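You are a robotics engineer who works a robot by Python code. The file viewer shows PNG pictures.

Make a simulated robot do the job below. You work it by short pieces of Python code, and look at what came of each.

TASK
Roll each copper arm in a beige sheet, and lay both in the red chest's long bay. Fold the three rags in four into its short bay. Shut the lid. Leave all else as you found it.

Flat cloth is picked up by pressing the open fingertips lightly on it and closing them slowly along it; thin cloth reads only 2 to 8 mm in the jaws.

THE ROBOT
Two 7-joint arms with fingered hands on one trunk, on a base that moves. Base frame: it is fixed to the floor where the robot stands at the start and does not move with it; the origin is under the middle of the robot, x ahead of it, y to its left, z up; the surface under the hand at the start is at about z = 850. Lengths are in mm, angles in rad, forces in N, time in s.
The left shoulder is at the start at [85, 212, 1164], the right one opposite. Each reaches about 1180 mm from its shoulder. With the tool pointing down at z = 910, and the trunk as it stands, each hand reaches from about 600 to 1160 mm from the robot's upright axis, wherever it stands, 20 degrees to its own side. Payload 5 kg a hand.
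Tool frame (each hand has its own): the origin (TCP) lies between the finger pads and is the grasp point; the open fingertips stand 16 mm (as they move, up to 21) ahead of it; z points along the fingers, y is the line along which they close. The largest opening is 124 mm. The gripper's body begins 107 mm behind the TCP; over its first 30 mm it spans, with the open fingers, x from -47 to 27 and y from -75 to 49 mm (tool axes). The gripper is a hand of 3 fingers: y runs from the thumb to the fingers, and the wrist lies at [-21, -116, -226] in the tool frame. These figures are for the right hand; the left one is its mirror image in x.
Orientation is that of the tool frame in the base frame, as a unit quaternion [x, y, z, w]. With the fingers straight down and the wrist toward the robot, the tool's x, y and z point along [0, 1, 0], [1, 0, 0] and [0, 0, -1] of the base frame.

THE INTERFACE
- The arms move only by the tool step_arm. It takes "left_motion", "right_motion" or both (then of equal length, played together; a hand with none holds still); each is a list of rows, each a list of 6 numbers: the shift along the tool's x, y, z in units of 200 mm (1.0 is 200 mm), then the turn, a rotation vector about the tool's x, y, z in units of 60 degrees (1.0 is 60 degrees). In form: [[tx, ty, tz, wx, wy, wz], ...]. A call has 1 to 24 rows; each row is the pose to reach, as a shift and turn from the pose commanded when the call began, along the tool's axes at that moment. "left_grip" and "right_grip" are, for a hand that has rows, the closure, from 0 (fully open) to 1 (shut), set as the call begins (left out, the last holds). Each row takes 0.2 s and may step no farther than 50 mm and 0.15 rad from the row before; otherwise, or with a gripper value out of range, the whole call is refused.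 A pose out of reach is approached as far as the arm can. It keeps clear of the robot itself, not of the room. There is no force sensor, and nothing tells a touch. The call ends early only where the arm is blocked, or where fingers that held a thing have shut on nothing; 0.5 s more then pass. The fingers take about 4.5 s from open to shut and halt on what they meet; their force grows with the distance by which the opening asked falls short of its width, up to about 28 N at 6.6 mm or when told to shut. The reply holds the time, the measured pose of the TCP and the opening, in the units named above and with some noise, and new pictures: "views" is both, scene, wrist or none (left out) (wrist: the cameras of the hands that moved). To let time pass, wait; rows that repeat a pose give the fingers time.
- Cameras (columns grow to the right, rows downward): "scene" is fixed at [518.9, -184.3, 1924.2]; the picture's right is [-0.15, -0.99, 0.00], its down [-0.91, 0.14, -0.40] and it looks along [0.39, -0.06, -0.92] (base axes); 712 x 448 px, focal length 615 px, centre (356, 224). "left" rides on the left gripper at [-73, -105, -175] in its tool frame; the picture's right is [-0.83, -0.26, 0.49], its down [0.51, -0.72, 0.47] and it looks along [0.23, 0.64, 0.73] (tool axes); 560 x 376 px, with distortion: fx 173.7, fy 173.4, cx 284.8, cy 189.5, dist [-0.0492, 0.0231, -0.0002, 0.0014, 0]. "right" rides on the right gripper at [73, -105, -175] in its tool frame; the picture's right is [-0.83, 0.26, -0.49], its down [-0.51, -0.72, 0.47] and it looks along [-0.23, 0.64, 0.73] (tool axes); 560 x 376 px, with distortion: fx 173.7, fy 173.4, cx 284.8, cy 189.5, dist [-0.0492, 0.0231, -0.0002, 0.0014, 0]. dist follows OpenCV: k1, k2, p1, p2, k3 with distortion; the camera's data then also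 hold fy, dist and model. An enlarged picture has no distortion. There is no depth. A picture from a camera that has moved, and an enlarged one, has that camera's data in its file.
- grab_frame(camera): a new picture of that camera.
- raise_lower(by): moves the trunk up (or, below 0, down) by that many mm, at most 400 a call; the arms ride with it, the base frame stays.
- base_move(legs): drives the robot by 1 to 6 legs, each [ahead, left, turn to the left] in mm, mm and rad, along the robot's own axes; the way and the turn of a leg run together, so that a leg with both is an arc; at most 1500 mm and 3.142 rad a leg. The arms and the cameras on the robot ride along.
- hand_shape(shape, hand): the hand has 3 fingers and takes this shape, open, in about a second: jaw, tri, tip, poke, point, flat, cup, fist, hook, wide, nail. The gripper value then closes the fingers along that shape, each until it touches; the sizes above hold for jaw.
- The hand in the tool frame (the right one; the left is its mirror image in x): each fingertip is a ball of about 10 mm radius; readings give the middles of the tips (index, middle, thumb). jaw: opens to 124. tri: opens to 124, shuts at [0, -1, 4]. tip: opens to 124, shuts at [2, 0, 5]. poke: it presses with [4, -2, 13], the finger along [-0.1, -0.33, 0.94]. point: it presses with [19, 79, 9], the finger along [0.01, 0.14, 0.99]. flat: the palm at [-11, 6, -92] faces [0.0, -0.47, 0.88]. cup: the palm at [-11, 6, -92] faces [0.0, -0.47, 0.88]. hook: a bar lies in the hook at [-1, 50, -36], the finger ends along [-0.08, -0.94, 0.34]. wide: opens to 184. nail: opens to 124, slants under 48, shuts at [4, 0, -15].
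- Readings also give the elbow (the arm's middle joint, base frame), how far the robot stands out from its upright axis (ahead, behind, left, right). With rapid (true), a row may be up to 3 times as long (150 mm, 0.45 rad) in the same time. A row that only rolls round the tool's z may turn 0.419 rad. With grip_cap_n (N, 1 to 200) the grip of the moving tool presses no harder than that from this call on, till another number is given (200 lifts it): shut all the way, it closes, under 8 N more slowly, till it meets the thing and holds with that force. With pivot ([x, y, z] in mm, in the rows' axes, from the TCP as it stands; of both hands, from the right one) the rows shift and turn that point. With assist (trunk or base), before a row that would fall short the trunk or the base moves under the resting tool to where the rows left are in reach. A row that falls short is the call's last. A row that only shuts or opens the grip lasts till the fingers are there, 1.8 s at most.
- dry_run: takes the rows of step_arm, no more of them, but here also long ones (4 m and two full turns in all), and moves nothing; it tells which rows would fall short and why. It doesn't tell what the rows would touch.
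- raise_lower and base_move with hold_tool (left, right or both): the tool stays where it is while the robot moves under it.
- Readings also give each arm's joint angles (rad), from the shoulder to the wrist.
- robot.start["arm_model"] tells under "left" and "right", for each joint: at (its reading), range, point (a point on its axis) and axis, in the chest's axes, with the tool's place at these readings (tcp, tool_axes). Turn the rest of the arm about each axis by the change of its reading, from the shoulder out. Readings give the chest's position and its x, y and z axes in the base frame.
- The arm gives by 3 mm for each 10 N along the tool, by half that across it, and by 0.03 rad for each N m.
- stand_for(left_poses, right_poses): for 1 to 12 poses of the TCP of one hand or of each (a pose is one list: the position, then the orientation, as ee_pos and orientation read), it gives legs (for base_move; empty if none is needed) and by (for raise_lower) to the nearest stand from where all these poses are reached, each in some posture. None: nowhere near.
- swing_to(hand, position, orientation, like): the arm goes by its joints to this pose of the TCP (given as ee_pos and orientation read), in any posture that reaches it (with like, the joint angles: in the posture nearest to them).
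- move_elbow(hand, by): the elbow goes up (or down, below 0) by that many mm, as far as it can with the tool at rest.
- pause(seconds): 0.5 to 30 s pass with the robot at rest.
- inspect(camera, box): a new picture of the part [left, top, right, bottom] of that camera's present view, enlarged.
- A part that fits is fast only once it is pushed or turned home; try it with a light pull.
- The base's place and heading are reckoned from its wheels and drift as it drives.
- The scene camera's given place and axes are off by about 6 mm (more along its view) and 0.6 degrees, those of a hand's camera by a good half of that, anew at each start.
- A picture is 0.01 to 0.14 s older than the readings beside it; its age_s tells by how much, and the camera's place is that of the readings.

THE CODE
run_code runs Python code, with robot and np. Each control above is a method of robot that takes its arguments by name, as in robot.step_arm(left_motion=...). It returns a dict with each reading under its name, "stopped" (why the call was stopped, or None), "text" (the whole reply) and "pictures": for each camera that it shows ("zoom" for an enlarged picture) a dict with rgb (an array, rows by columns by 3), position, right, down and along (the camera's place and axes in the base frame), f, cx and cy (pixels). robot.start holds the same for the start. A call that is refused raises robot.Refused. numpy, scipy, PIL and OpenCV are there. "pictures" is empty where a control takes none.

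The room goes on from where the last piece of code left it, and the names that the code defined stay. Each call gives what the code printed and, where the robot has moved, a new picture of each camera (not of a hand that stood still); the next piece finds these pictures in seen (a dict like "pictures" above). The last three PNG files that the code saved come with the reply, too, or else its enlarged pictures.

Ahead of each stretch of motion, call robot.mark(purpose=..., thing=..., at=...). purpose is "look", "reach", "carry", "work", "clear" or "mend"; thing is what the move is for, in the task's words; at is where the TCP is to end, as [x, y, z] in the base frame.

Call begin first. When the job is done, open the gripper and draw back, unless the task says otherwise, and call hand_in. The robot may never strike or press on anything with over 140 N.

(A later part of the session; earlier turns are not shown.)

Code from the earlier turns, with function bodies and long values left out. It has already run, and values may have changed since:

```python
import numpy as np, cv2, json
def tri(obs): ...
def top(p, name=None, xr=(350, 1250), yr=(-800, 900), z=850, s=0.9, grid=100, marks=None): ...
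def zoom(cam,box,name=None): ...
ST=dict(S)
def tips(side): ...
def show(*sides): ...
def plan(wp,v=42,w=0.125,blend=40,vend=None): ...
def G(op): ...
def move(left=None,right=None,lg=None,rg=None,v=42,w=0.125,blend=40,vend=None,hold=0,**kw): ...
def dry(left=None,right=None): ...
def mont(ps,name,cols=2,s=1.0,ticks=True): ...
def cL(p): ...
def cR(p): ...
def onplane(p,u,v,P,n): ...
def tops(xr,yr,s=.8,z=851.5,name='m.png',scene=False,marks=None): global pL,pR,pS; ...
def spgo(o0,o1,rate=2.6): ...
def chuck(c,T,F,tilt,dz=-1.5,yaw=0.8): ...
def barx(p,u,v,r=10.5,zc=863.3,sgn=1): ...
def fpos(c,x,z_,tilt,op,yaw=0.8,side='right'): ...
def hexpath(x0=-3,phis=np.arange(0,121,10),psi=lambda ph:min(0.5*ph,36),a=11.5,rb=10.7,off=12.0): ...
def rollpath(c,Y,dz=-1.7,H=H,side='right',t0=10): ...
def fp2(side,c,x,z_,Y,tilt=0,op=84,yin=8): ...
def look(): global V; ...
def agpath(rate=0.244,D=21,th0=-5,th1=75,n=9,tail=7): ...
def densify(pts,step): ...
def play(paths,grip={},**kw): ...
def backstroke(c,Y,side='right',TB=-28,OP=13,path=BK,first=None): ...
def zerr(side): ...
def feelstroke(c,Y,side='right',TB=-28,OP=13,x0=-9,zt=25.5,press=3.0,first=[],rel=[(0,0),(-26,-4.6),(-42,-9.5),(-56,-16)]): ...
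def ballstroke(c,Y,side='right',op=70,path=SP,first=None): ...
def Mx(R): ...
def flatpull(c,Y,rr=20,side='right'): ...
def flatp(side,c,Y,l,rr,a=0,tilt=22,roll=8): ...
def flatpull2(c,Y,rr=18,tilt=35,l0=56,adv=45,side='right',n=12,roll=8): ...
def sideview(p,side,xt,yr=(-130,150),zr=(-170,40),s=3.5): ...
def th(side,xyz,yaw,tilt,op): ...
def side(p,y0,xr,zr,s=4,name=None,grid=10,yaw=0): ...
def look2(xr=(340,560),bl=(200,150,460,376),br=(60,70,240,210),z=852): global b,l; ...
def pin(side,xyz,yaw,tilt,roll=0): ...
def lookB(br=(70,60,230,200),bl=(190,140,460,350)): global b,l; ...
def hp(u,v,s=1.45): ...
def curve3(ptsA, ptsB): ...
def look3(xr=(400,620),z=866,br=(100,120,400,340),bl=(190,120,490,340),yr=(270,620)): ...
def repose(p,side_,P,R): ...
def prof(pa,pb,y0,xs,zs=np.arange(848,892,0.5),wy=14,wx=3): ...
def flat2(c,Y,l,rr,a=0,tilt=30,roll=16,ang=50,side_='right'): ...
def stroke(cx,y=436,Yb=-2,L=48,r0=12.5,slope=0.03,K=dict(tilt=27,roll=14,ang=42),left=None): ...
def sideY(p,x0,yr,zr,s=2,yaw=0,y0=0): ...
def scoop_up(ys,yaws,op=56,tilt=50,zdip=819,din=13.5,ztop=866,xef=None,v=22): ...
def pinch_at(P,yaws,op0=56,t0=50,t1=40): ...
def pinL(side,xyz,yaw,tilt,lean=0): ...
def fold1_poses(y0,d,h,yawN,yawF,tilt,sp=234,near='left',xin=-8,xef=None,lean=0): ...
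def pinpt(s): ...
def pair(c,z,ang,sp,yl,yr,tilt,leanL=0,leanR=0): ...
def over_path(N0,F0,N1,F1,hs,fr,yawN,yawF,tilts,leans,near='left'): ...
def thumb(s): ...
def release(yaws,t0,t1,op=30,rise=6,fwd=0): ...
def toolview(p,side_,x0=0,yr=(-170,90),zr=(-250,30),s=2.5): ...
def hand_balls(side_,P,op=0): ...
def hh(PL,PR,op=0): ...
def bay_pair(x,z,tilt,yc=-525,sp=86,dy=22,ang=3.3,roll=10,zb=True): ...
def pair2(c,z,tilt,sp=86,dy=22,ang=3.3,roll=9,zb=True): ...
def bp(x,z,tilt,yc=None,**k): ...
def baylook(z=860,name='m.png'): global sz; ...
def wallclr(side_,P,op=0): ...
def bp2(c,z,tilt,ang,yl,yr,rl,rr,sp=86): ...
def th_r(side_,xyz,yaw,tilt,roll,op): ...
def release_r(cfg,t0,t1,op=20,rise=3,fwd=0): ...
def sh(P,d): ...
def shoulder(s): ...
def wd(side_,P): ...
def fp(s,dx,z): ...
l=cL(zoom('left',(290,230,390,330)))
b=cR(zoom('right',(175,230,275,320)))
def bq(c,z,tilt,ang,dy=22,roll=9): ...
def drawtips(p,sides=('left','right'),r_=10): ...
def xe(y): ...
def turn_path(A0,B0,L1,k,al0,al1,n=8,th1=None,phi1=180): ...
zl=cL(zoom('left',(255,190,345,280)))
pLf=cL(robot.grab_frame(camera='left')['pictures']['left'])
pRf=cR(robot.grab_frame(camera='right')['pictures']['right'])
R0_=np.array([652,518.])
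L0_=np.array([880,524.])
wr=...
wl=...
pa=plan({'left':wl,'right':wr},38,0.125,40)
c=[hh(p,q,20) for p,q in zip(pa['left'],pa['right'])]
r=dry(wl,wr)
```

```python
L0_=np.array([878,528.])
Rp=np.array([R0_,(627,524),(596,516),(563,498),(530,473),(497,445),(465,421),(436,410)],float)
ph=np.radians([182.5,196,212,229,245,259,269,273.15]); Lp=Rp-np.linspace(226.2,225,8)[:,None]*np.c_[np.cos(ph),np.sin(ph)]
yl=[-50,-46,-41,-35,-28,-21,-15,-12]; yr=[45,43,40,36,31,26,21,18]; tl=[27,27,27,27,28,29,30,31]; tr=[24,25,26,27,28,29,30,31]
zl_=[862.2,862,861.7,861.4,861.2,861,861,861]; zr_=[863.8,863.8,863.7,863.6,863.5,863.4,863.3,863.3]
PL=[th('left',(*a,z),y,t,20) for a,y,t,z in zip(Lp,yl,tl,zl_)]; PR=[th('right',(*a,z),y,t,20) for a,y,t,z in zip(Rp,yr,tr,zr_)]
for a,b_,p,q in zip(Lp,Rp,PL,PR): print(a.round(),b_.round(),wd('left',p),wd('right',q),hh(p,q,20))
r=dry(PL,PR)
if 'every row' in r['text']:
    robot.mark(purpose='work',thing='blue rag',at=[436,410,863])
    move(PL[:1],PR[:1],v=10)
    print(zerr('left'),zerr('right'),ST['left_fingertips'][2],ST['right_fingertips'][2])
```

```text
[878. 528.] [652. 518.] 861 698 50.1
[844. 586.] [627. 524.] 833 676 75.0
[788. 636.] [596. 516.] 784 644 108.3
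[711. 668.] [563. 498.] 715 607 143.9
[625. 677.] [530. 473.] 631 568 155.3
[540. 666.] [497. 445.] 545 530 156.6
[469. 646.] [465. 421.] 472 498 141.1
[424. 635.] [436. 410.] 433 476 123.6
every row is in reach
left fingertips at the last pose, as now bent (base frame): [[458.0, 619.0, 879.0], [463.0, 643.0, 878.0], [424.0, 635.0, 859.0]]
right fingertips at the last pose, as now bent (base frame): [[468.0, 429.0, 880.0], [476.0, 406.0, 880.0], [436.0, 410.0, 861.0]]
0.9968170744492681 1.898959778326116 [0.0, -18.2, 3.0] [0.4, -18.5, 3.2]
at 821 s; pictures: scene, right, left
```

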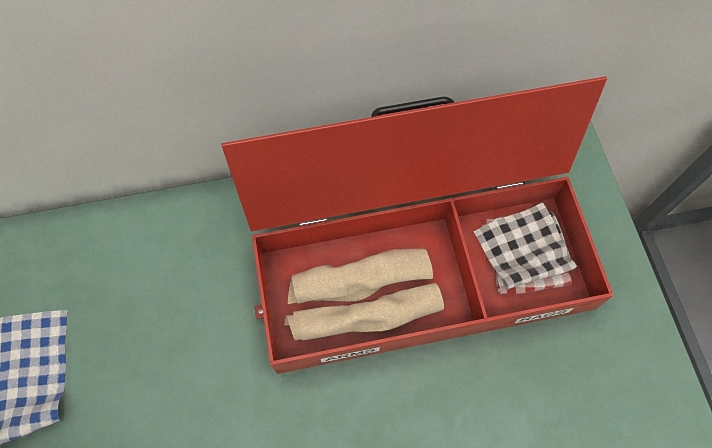

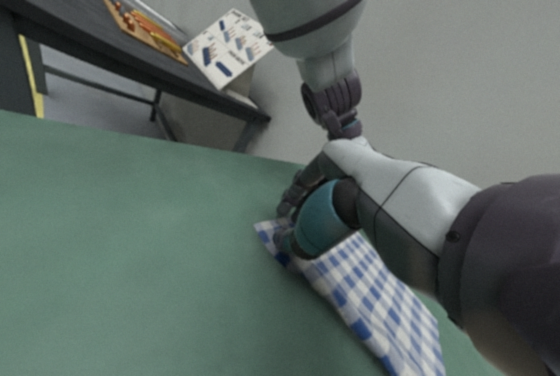

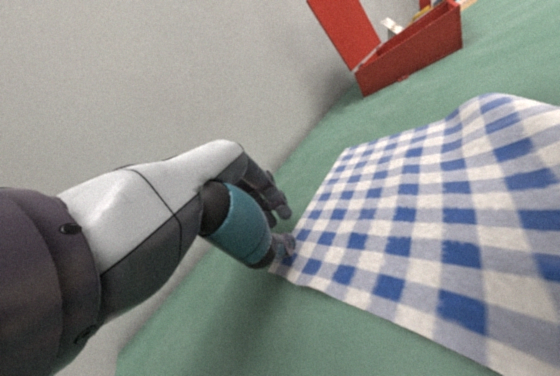

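```python
move(PL[1:],PR[1:],v=28,blend=30)
show(); print(zerr('left'),zerr('right'),ST['left_fingertips'][2],ST['right_fingertips'][2])
tops((330,720),(330,730),s=2,z=851)
lookB(br=(60,110,400,376),bl=(170,110,520,376))
```

```text
left pos [441.5 632.1 875.5] ytr [-12.1  31.2   0.3] err [2.1 0.5 1.9] open 21.9 tips [[458.6, 619.4, 881.8], [463.9, 643.2, 881.1], [425.4, 635.0, 862.8]]
right pos [451.7 414.8 879.4] ytr [18.2 31.   0.2] err [ 0.5 -0.4  3.5] open 20.0 tips [[468.2, 429.0, 884.9], [475.4, 407.2, 885.0], [436.2, 409.9, 865.6]]
1.9429947108292254 3.542994710829248 [-0.3, -20.5, 2.9] [0.4, -20.9, 4.0]
at 825 s; pictures: scene, right, left, m.png, h.png
```

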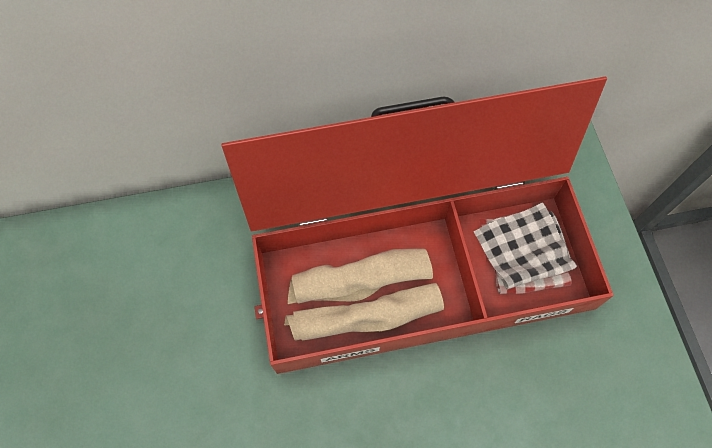

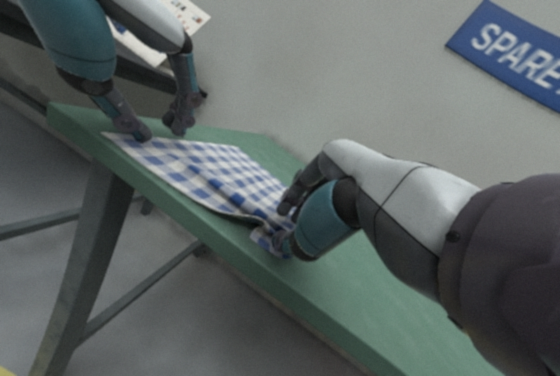

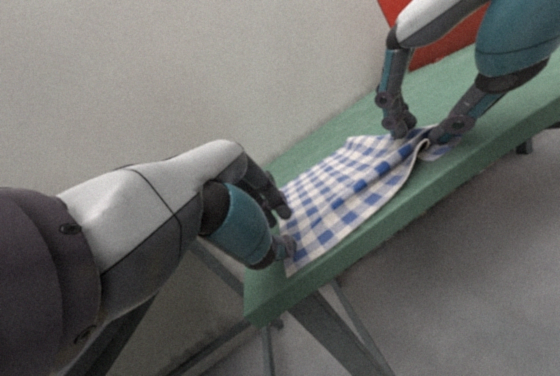

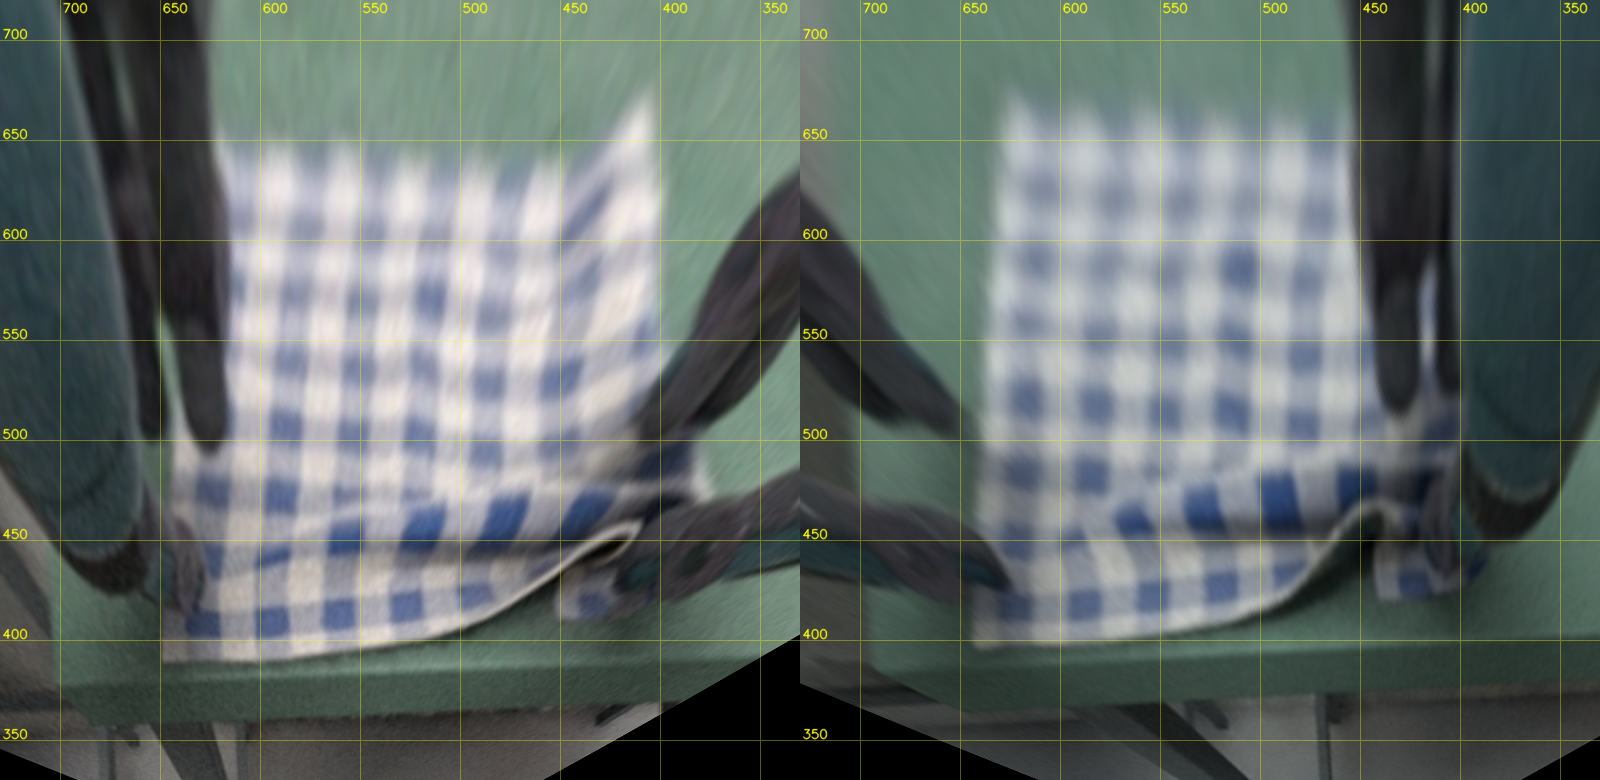

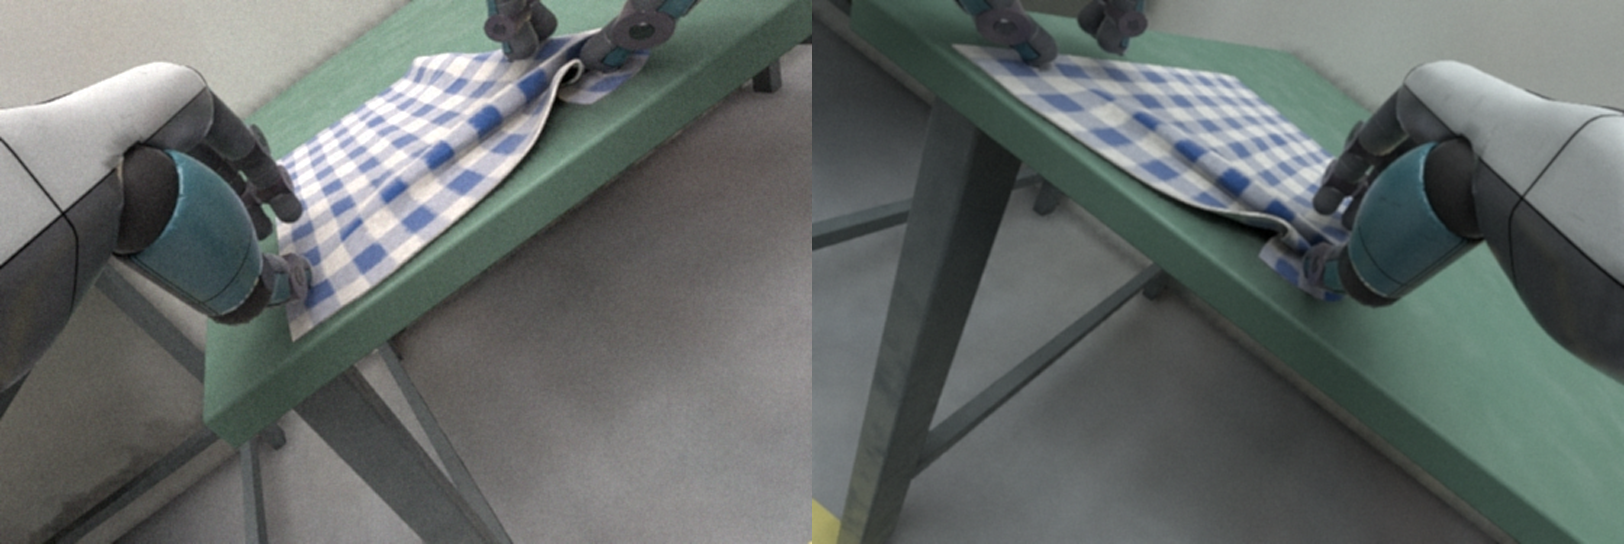

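```python
wr=[th('right',(436-8*f,410-2*f,863.8),18+77*f,31,20) for f in (0.25,0.5,0.75,1)]
wl=[th('left',(424-8*f,635,861),-12,31,20) for f in (0.25,0.5,0.75,1)]
print([hh(p,q,20) for p,q in zip(wl,wr)],[wd('right',q) for q in wr])
r=dry(wl,wr)
if 'every row' in r['text']:
    robot.mark(purpose='mend',thing='blue rag',at=[428,408,864])
    move(wl,wr,v=25,w=0.12)
    show(); print(zerr('left'),zerr('right'))
    tops((330,720),(330,730),s=2,z=851)
    lookB(br=(130,130,400,376),bl=(250,80,520,300))
```

```text
[156.7, 152.5, 152.8, 152.2] [471, 492, 534, 587]
every row is in reach
left fingertips at the last pose, as now bent (base frame): [[451.0, 619.0, 879.0], [456.0, 644.0, 878.0], [416.0, 635.0, 860.0]]
right fingertips at the last pose, as now bent (base frame): [[417.0, 443.0, 881.0], [440.0, 445.0, 881.0], [428.0, 407.0, 862.0]]
left pos [433.4 632.4 875.2] ytr [-12.2  31.1   0.2] err [1.6 0.5 1.6] open 20.8 tips [[450.5, 619.7, 881.5], [455.8, 643.5, 880.7], [417.8, 634.6, 861.1]]
right pos [427.1 423.8 878.3] ytr [94.7 30.9  0.1] err [ 0.8 -0.2  1.9] open 19.7 tips [[416.0, 442.4, 883.1], [440.0, 445.1, 883.9], [428.2, 408.6, 865.0]]
1.6429947108292708 1.9429947108292254
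at 829 s; pictures: scene, right, left, m.png, h.png
```

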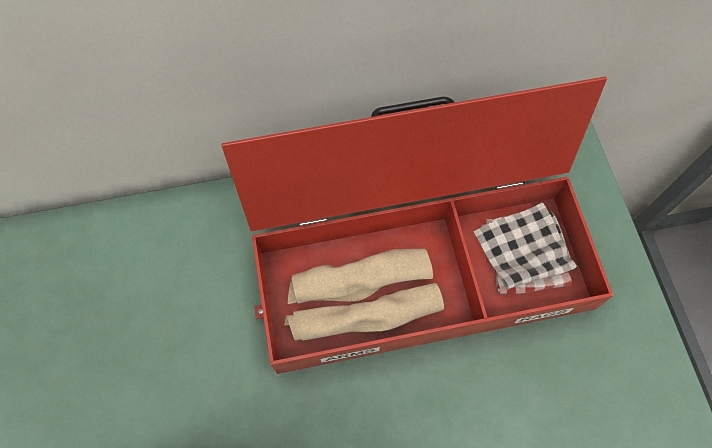

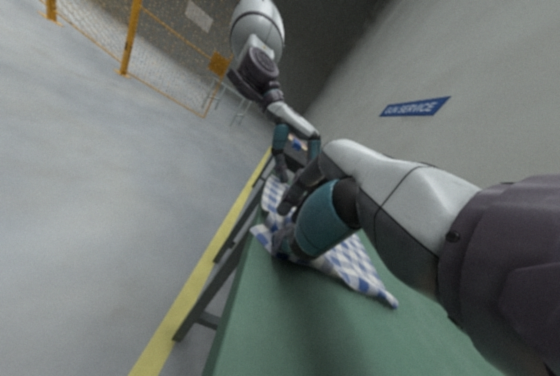

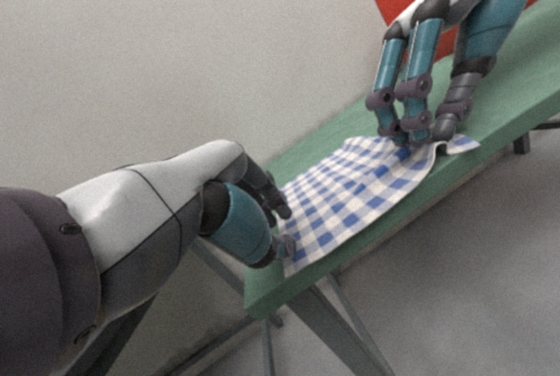

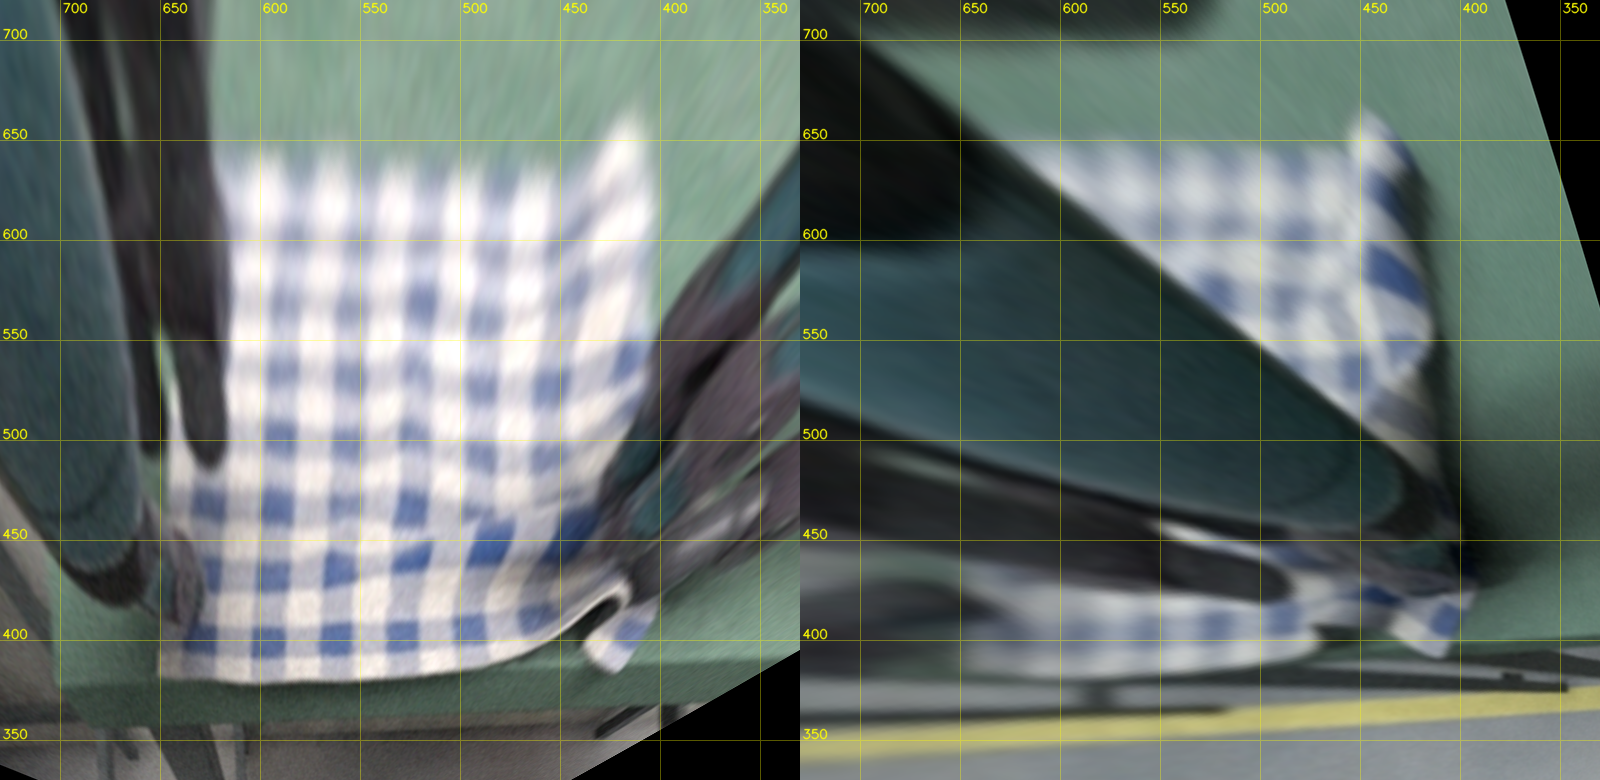

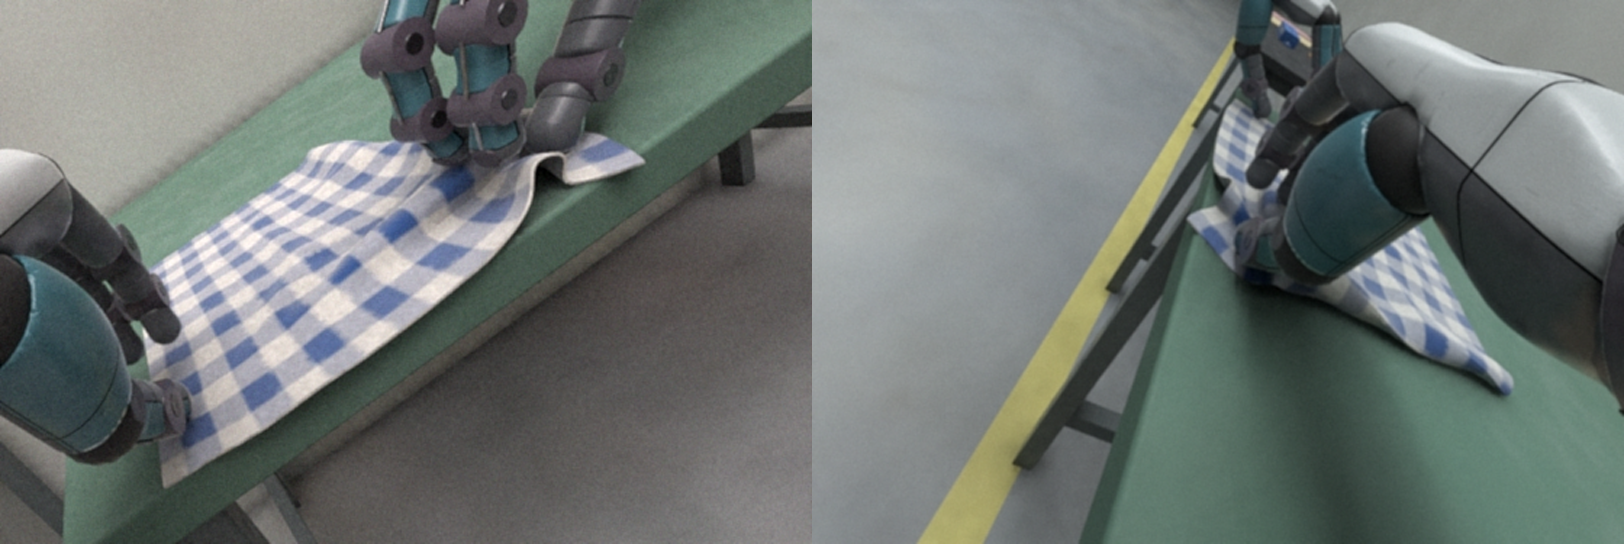

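```python
zl=cL(zoom('left',(235,215,365,335))); zr=cR(zoom('right',(190,150,330,330)))
ims=[side(zl,645,(350,450),(810,890),s=6),side(zl,690,(350,450),(810,890),s=6),top(zl,None,xr=(340,440),yr=(590,720),z=850,s=5,grid=10),top(zr,None,xr=(360,460),yr=(330,460),z=851.5,s=5,grid=10)]
mont(ims,'m.png')
wr=[th('right',(428-21*f,408-1*f,863.8),95+33*f,31,20) for f in (0.25,0.5,0.75,1)]
wl=[th('left',(416-22*f,635,861),-12,31,20) for f in (0.25,0.5,0.75,1)]
print([hh(p,q,20) for p,q in zip(wl,wr)],[wd('right',q) for q in wr],[wd('left',q) for q in wl])
r=dry(wl,wr)
```

```text
[151.3, 151.4, 152.3, 154.1] [606, 627, 647, 666] [424, 421, 418, 415]
every row is in reach
left fingertips at the last pose, as now bent (base frame): [[429.0, 619.0, 879.0], [434.0, 644.0, 878.0], [396.0, 635.0, 860.0]]
right fingertips at the last pose, as now bent (base frame): [[378.0, 429.0, 881.0], [397.0, 445.0, 881.0], [406.0, 406.0, 862.0]]
at 829 s; pictures: scene, m.png
```

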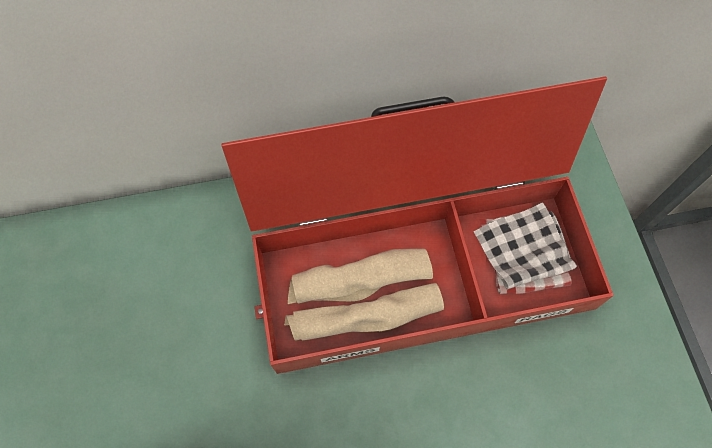

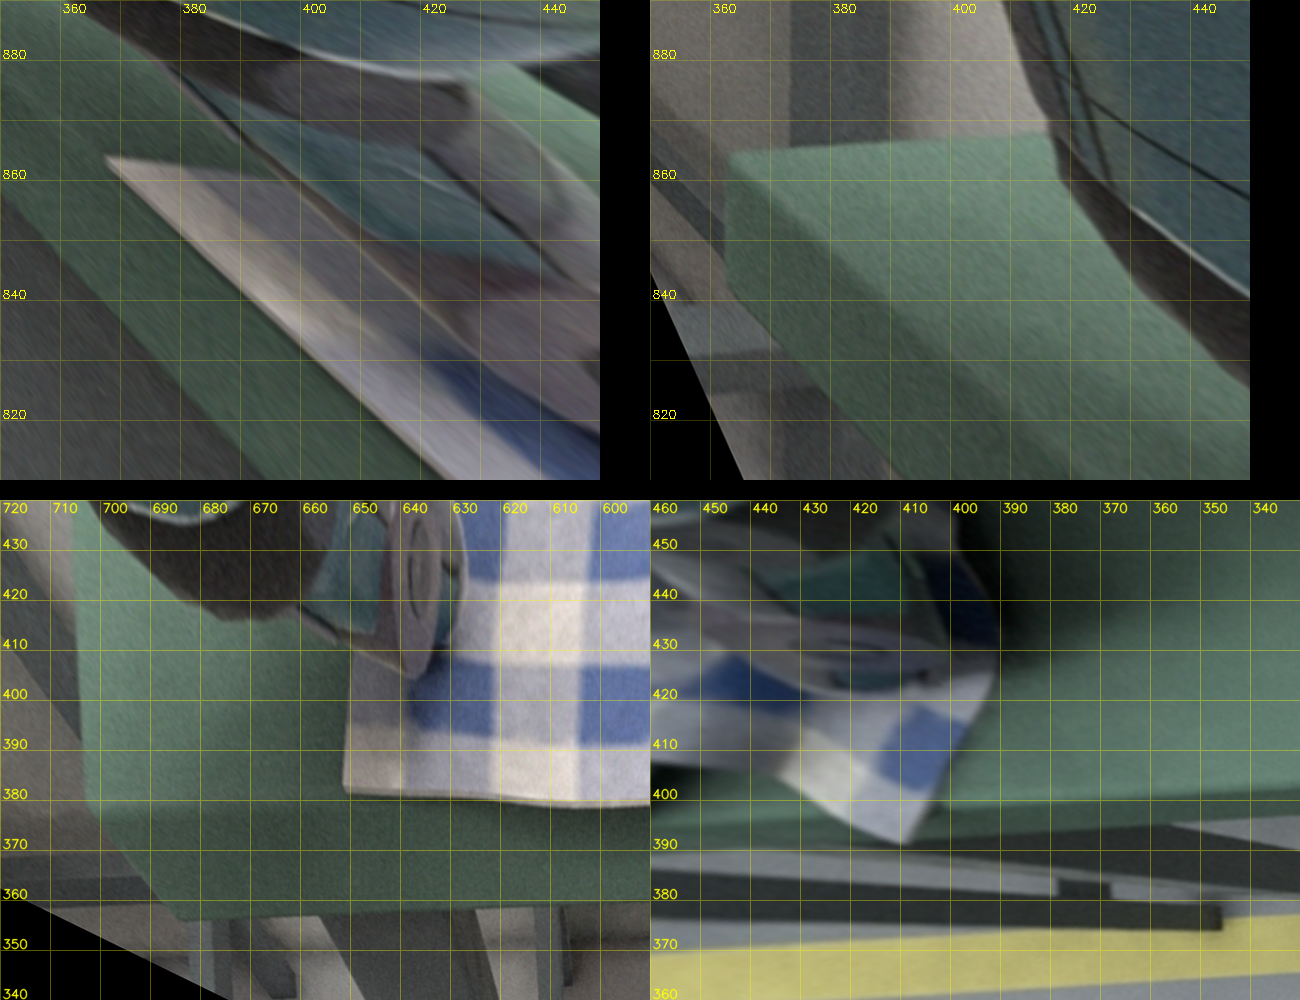

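```python
wr=[th('right',(428-18.5*f,408-1.5*f,863.8),95+35*f,31,20) for f in (0.25,0.5,0.75,1)]
wl=[th('left',(416-22.5*f,635,861),-12,31,20) for f in (0.25,0.5,0.75,1)]
robot.mark(purpose='work',thing='blue rag',at=[409,407,864])
move(wl,wr,v=15,w=0.12)
show(); print(zerr('left'),zerr('right'))
lookB(br=(130,130,400,376),bl=(250,80,520,300))
mont([top(l,None,xr=(340,520),yr=(350,680),z=850,s=2.5,grid=20),top(b,None,xr=(340,520),yr=(350,680),z=851.5,s=2.5,grid=20)],'m.png')
```

```text
left pos [411.  631.9 874.6] ytr [-12.2  31.1   0.2] err [ 1.7 -0.   1. ] open 22.4 tips [[428.1, 619.2, 880.9], [433.4, 643.0, 880.1], [395.3, 634.2, 861.0]]
right pos [400.4 417.9 877.5] ytr [129.9  30.8  -0.2] err [ 1.5 -0.8  1.1] open 21.3 tips [[380.6, 426.7, 882.2], [398.7, 442.7, 883.1], [410.4, 405.1, 865.2]]
1.042994710829248 1.1429947108292708
at 831 s; pictures: scene, right, left, h.png, m.png
```

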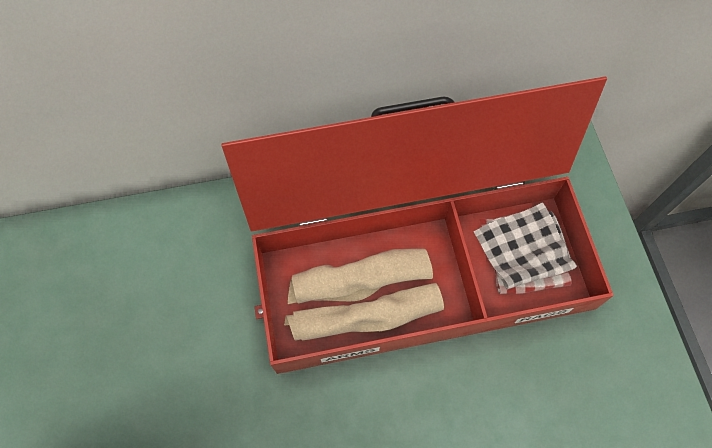

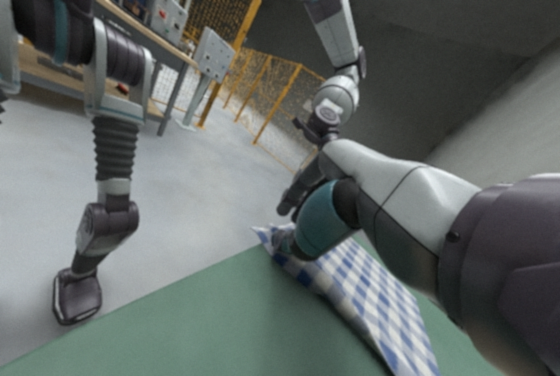

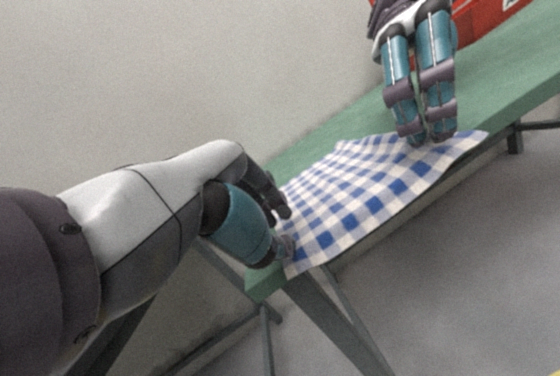

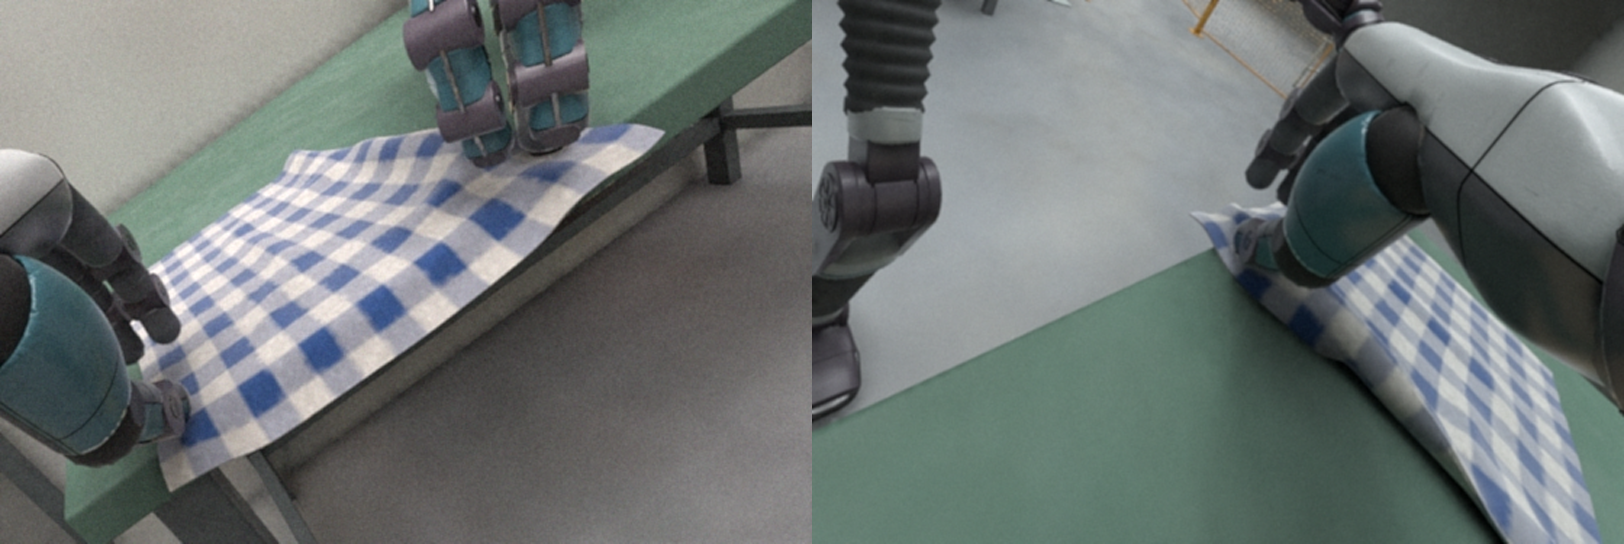

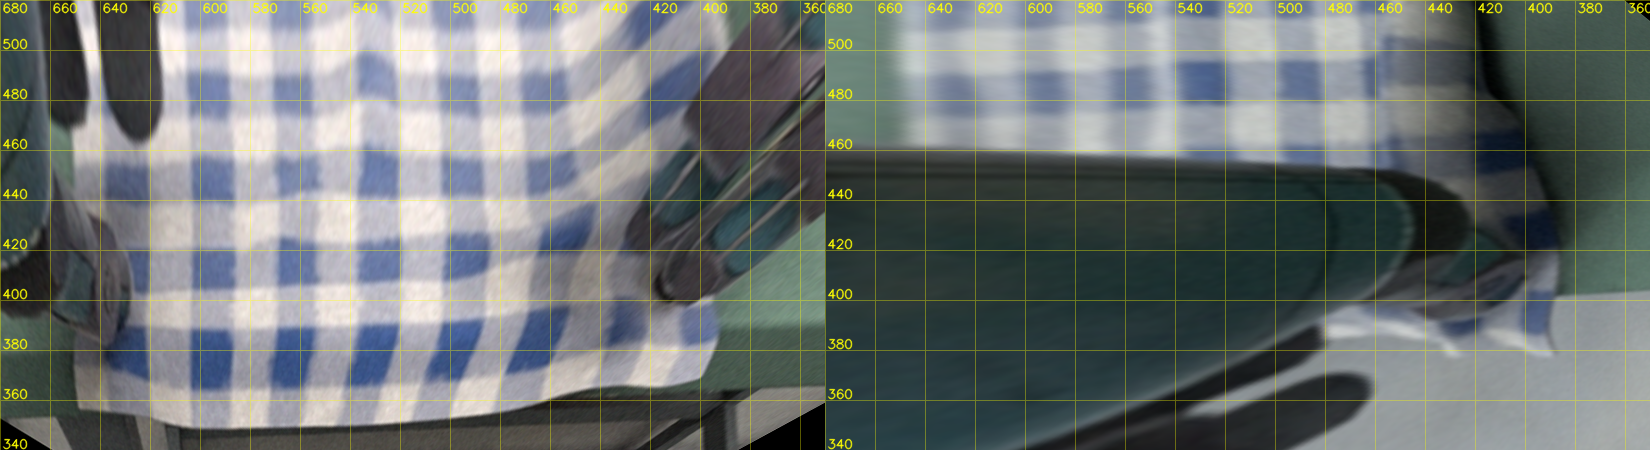

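```python
def xe(y): return 399.0-0.055*(y-400)
XO={'left':-3.0,'right':0.0}
ys={'left':637,'right':404}; yaws={'left':-8,'right':10}
wl=[th('left',(395,635,861.5),-12,31,20),th('left',(395,635,890),-12,33,30),th('left',(372,636,900),-10,40,45),th('left',(xe(637)-56,637,885),-8,48,56),th('left',(xe(637)-52,637,826),-8,50,56)]
wr=[th('right',(411.5,406.5,864.2),130,31,20),th('right',(411,406,896),126,32,30),th('right',(385,404,905),70,40,45),th('right',(xe(404)-54,404,888),18,48,56),th('right',(xe(404)-49,404,827),10,50,56)]
print([hh(p,q,56) for p,q in zip(wl,wr)],[wd('right',q) for q in wr],[wd('left',q) for q in wl])
r=dry(wl,wr)
```

```text
[147.2, 143.7, 140.6, 126.1, 101.0] [675, 650, 466, 428, 492] [416, 399, 385, 391, 446]
every row is in reach
left fingertips at the last pose, as now bent (base frame): [[374.0, 624.0, 868.0], [377.0, 648.0, 868.0], [346.0, 636.0, 838.0]]
right fingertips at the last pose, as now bent (base frame): [[388.0, 420.0, 868.0], [392.0, 396.0, 868.0], [361.0, 407.0, 839.0]]
at 831 s; pictures: scene
```

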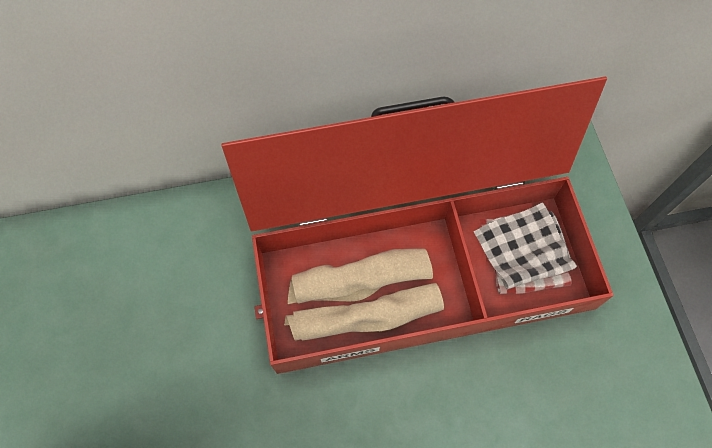

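```python
wl[0]=th('left',(397,635,870),-12,31,20); wr[0]=th('right',(413,406.5,873),130,31,20)
print(G(56))
robot.mark(purpose='reach',thing='blue rag',at=[385,637,866])
move(wl,wr,lg=G(56),rg=G(56),v=36,w=0.14,blend=18)
show()
lookB(br=(150,130,400,340),bl=(190,130,440,340))
mont([top(l,None,xr=(330,460),yr=(560,700),z=850,s=4,grid=10),top(b,None,xr=(340,470),yr=(350,490),z=851.5,s=4,grid=10),side(l,650,(320,440),(800,890),s=4.6),side(b,390,(335,455),(800,890),s=4.6)],'m.png')
```

```text
0.5483870967741935
left pos [358.1 634.6 856.1] ytr [-8.2 50.  -0.1] err [ 1.2  0.3 -0.5] open 55.9 tips [[385.1, 622.1, 880.8], [388.7, 646.7, 881.1], [335.7, 637.6, 824.5]]
right pos [373.  408.6 856.4] ytr [10.2 50.2 -0. ] err [ 0.6  0.1 -1.2] open 54.3 tips [[399.7, 423.3, 881.5], [403.8, 398.5, 881.8], [350.7, 404.1, 824.2]]
at 836 s; pictures: scene, right, left, h.png, m.png
```

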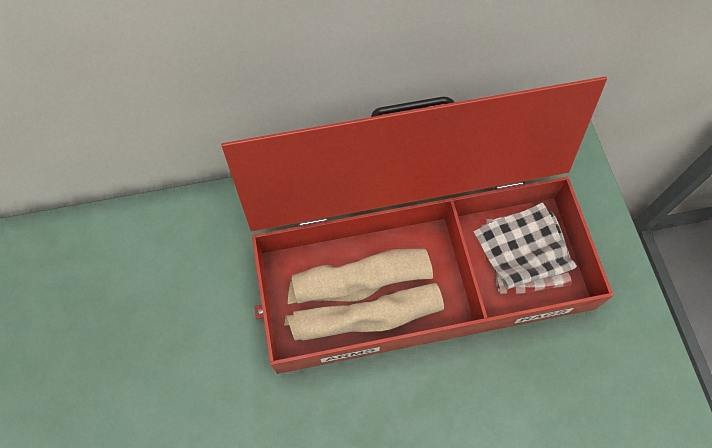

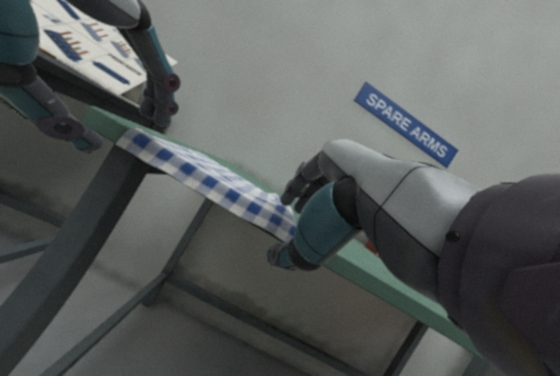

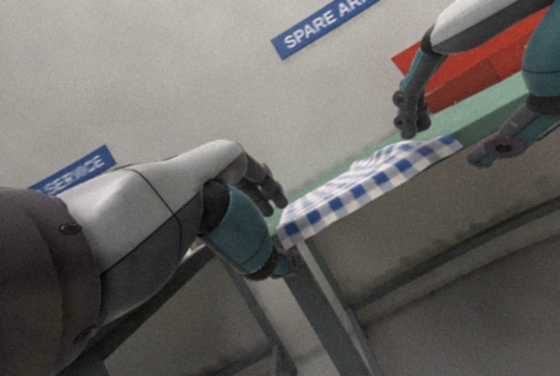

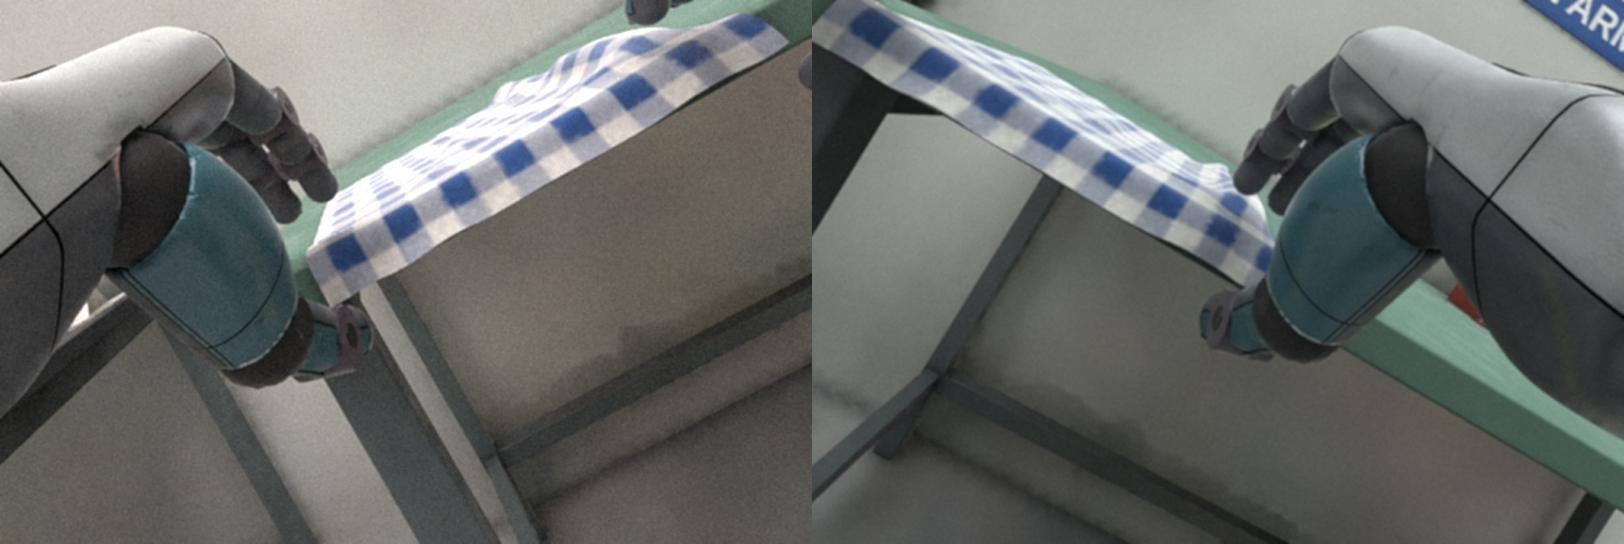

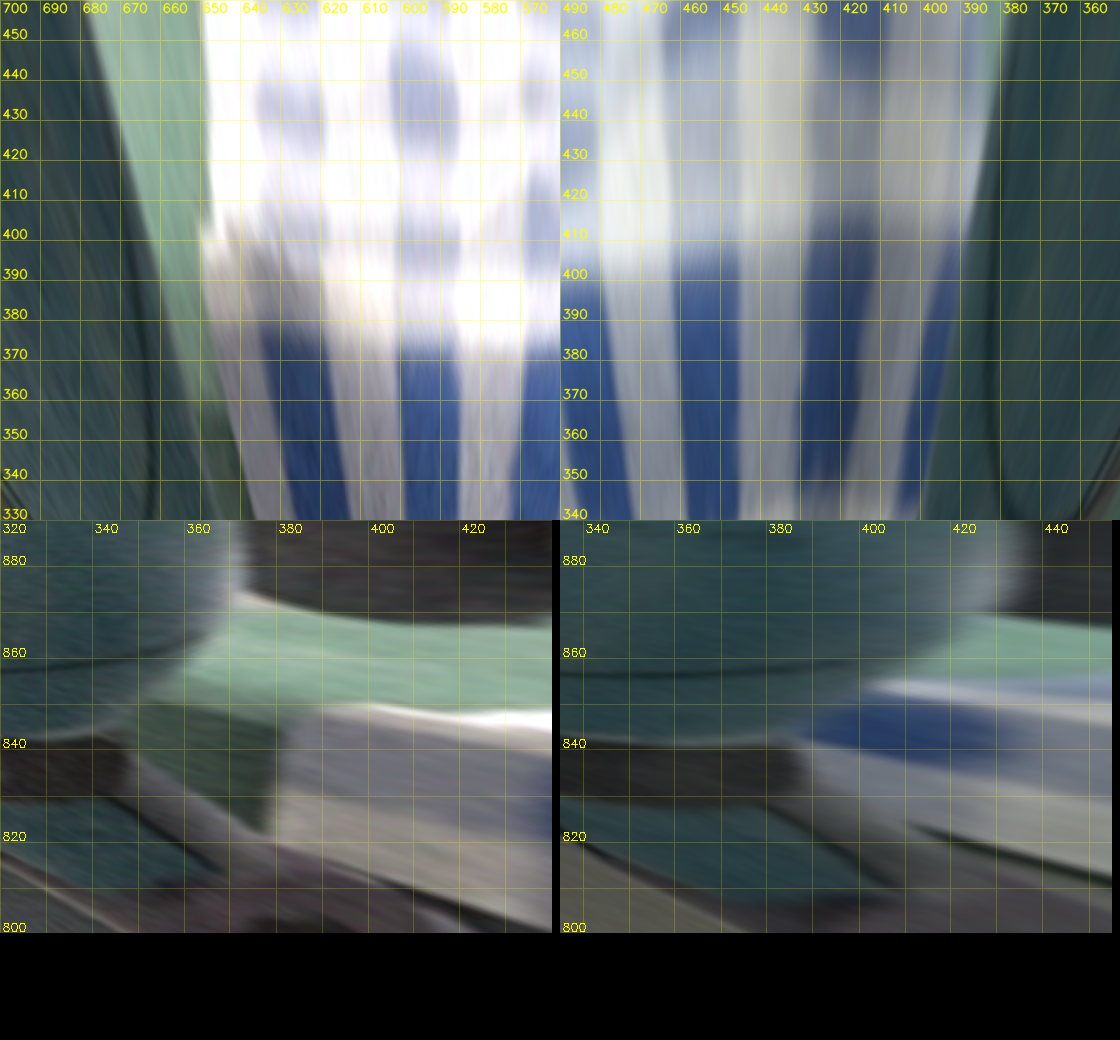

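```python
a1=cL(zoom('left',(255,205,335,275))); a2=cR(zoom('right',(90,110,170,180))); a3=cL(zoom('left',(410,110,490,180))); a4=cR(zoom('right',(240,195,320,265)))
mont([a1,a2,a3,a4],'m.png')
```

```text
at 836 s; pictures: m.png
```

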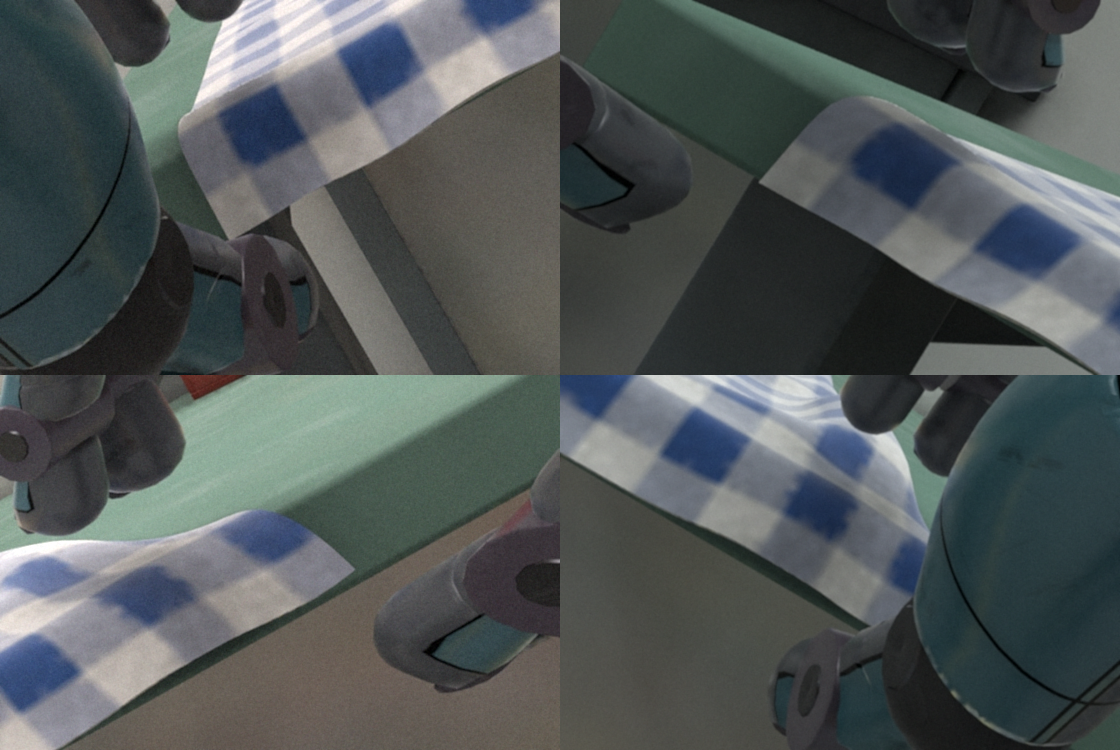

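```python
print('C2',tri([(a1,229,240),(a2,199,181)]))
print('blue LL',tri([(a1,252,168),(a2,291,163)]),'LR',tri([(a1,305,138),(a2,350,208)]))
print('blueR LL',tri([(a3,143,253),(a4,223,137)]),'LR',tri([(a3,195,222),(a4,273,170)]))
print('edge under blueR',tri([(a3,180,285),(a4,197,183)]), tri([(a3,228,255),(a4,250,213)]))
print('C1 on plane y=390',onplane(a3,355,195,np.array([0,390,0.]),np.array([0,1,0.])), onplane(a3,355,195,np.array([0,395,0.]),np.array([0,1,0.])))
print('table corner bottom/top', onplane(a2,72,0,np.array([0,703,0.]),np.array([0,1,0.])),onplane(a2,20,75,np.array([0,703,0.]),np.array([0,1,0.])))
print(tips('left')[2],tips('right')[2])
mont([side(a2,650,(330,420),(800,880),s=7),side(a3,392,(340,430),(800,880),s=7)],'m.png')
```

```text
C2 (array([390.153, 652.819, 819.068]), [2.8, 2.8])
blue LL (array([390.751, 637.41 , 833.633]), [3.7, 3.7]) LR (array([393.238, 621.485, 832.109]), [2.8, 2.8])
blueR LL (array([392.109, 427.897, 838.019]), [4.1, 4.1]) LR (array([394.613, 412.156, 837.391]), [3.7, 3.7])
edge under blueR (array([387.436, 427.475, 826.844]), [3.1, 3.1]) (array([391.76 , 411.577, 826.254]), [3.0, 3.0])
C1 on plane y=390 [379.569 390.    824.459] [373.716 395.    826.214]
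table corner bottom/top [393.916 703.    842.707] [393.018 703.    820.593]
[335.653 637.642 824.465] [350.705 404.138 824.193]
at 836 s; pictures: m.png
```

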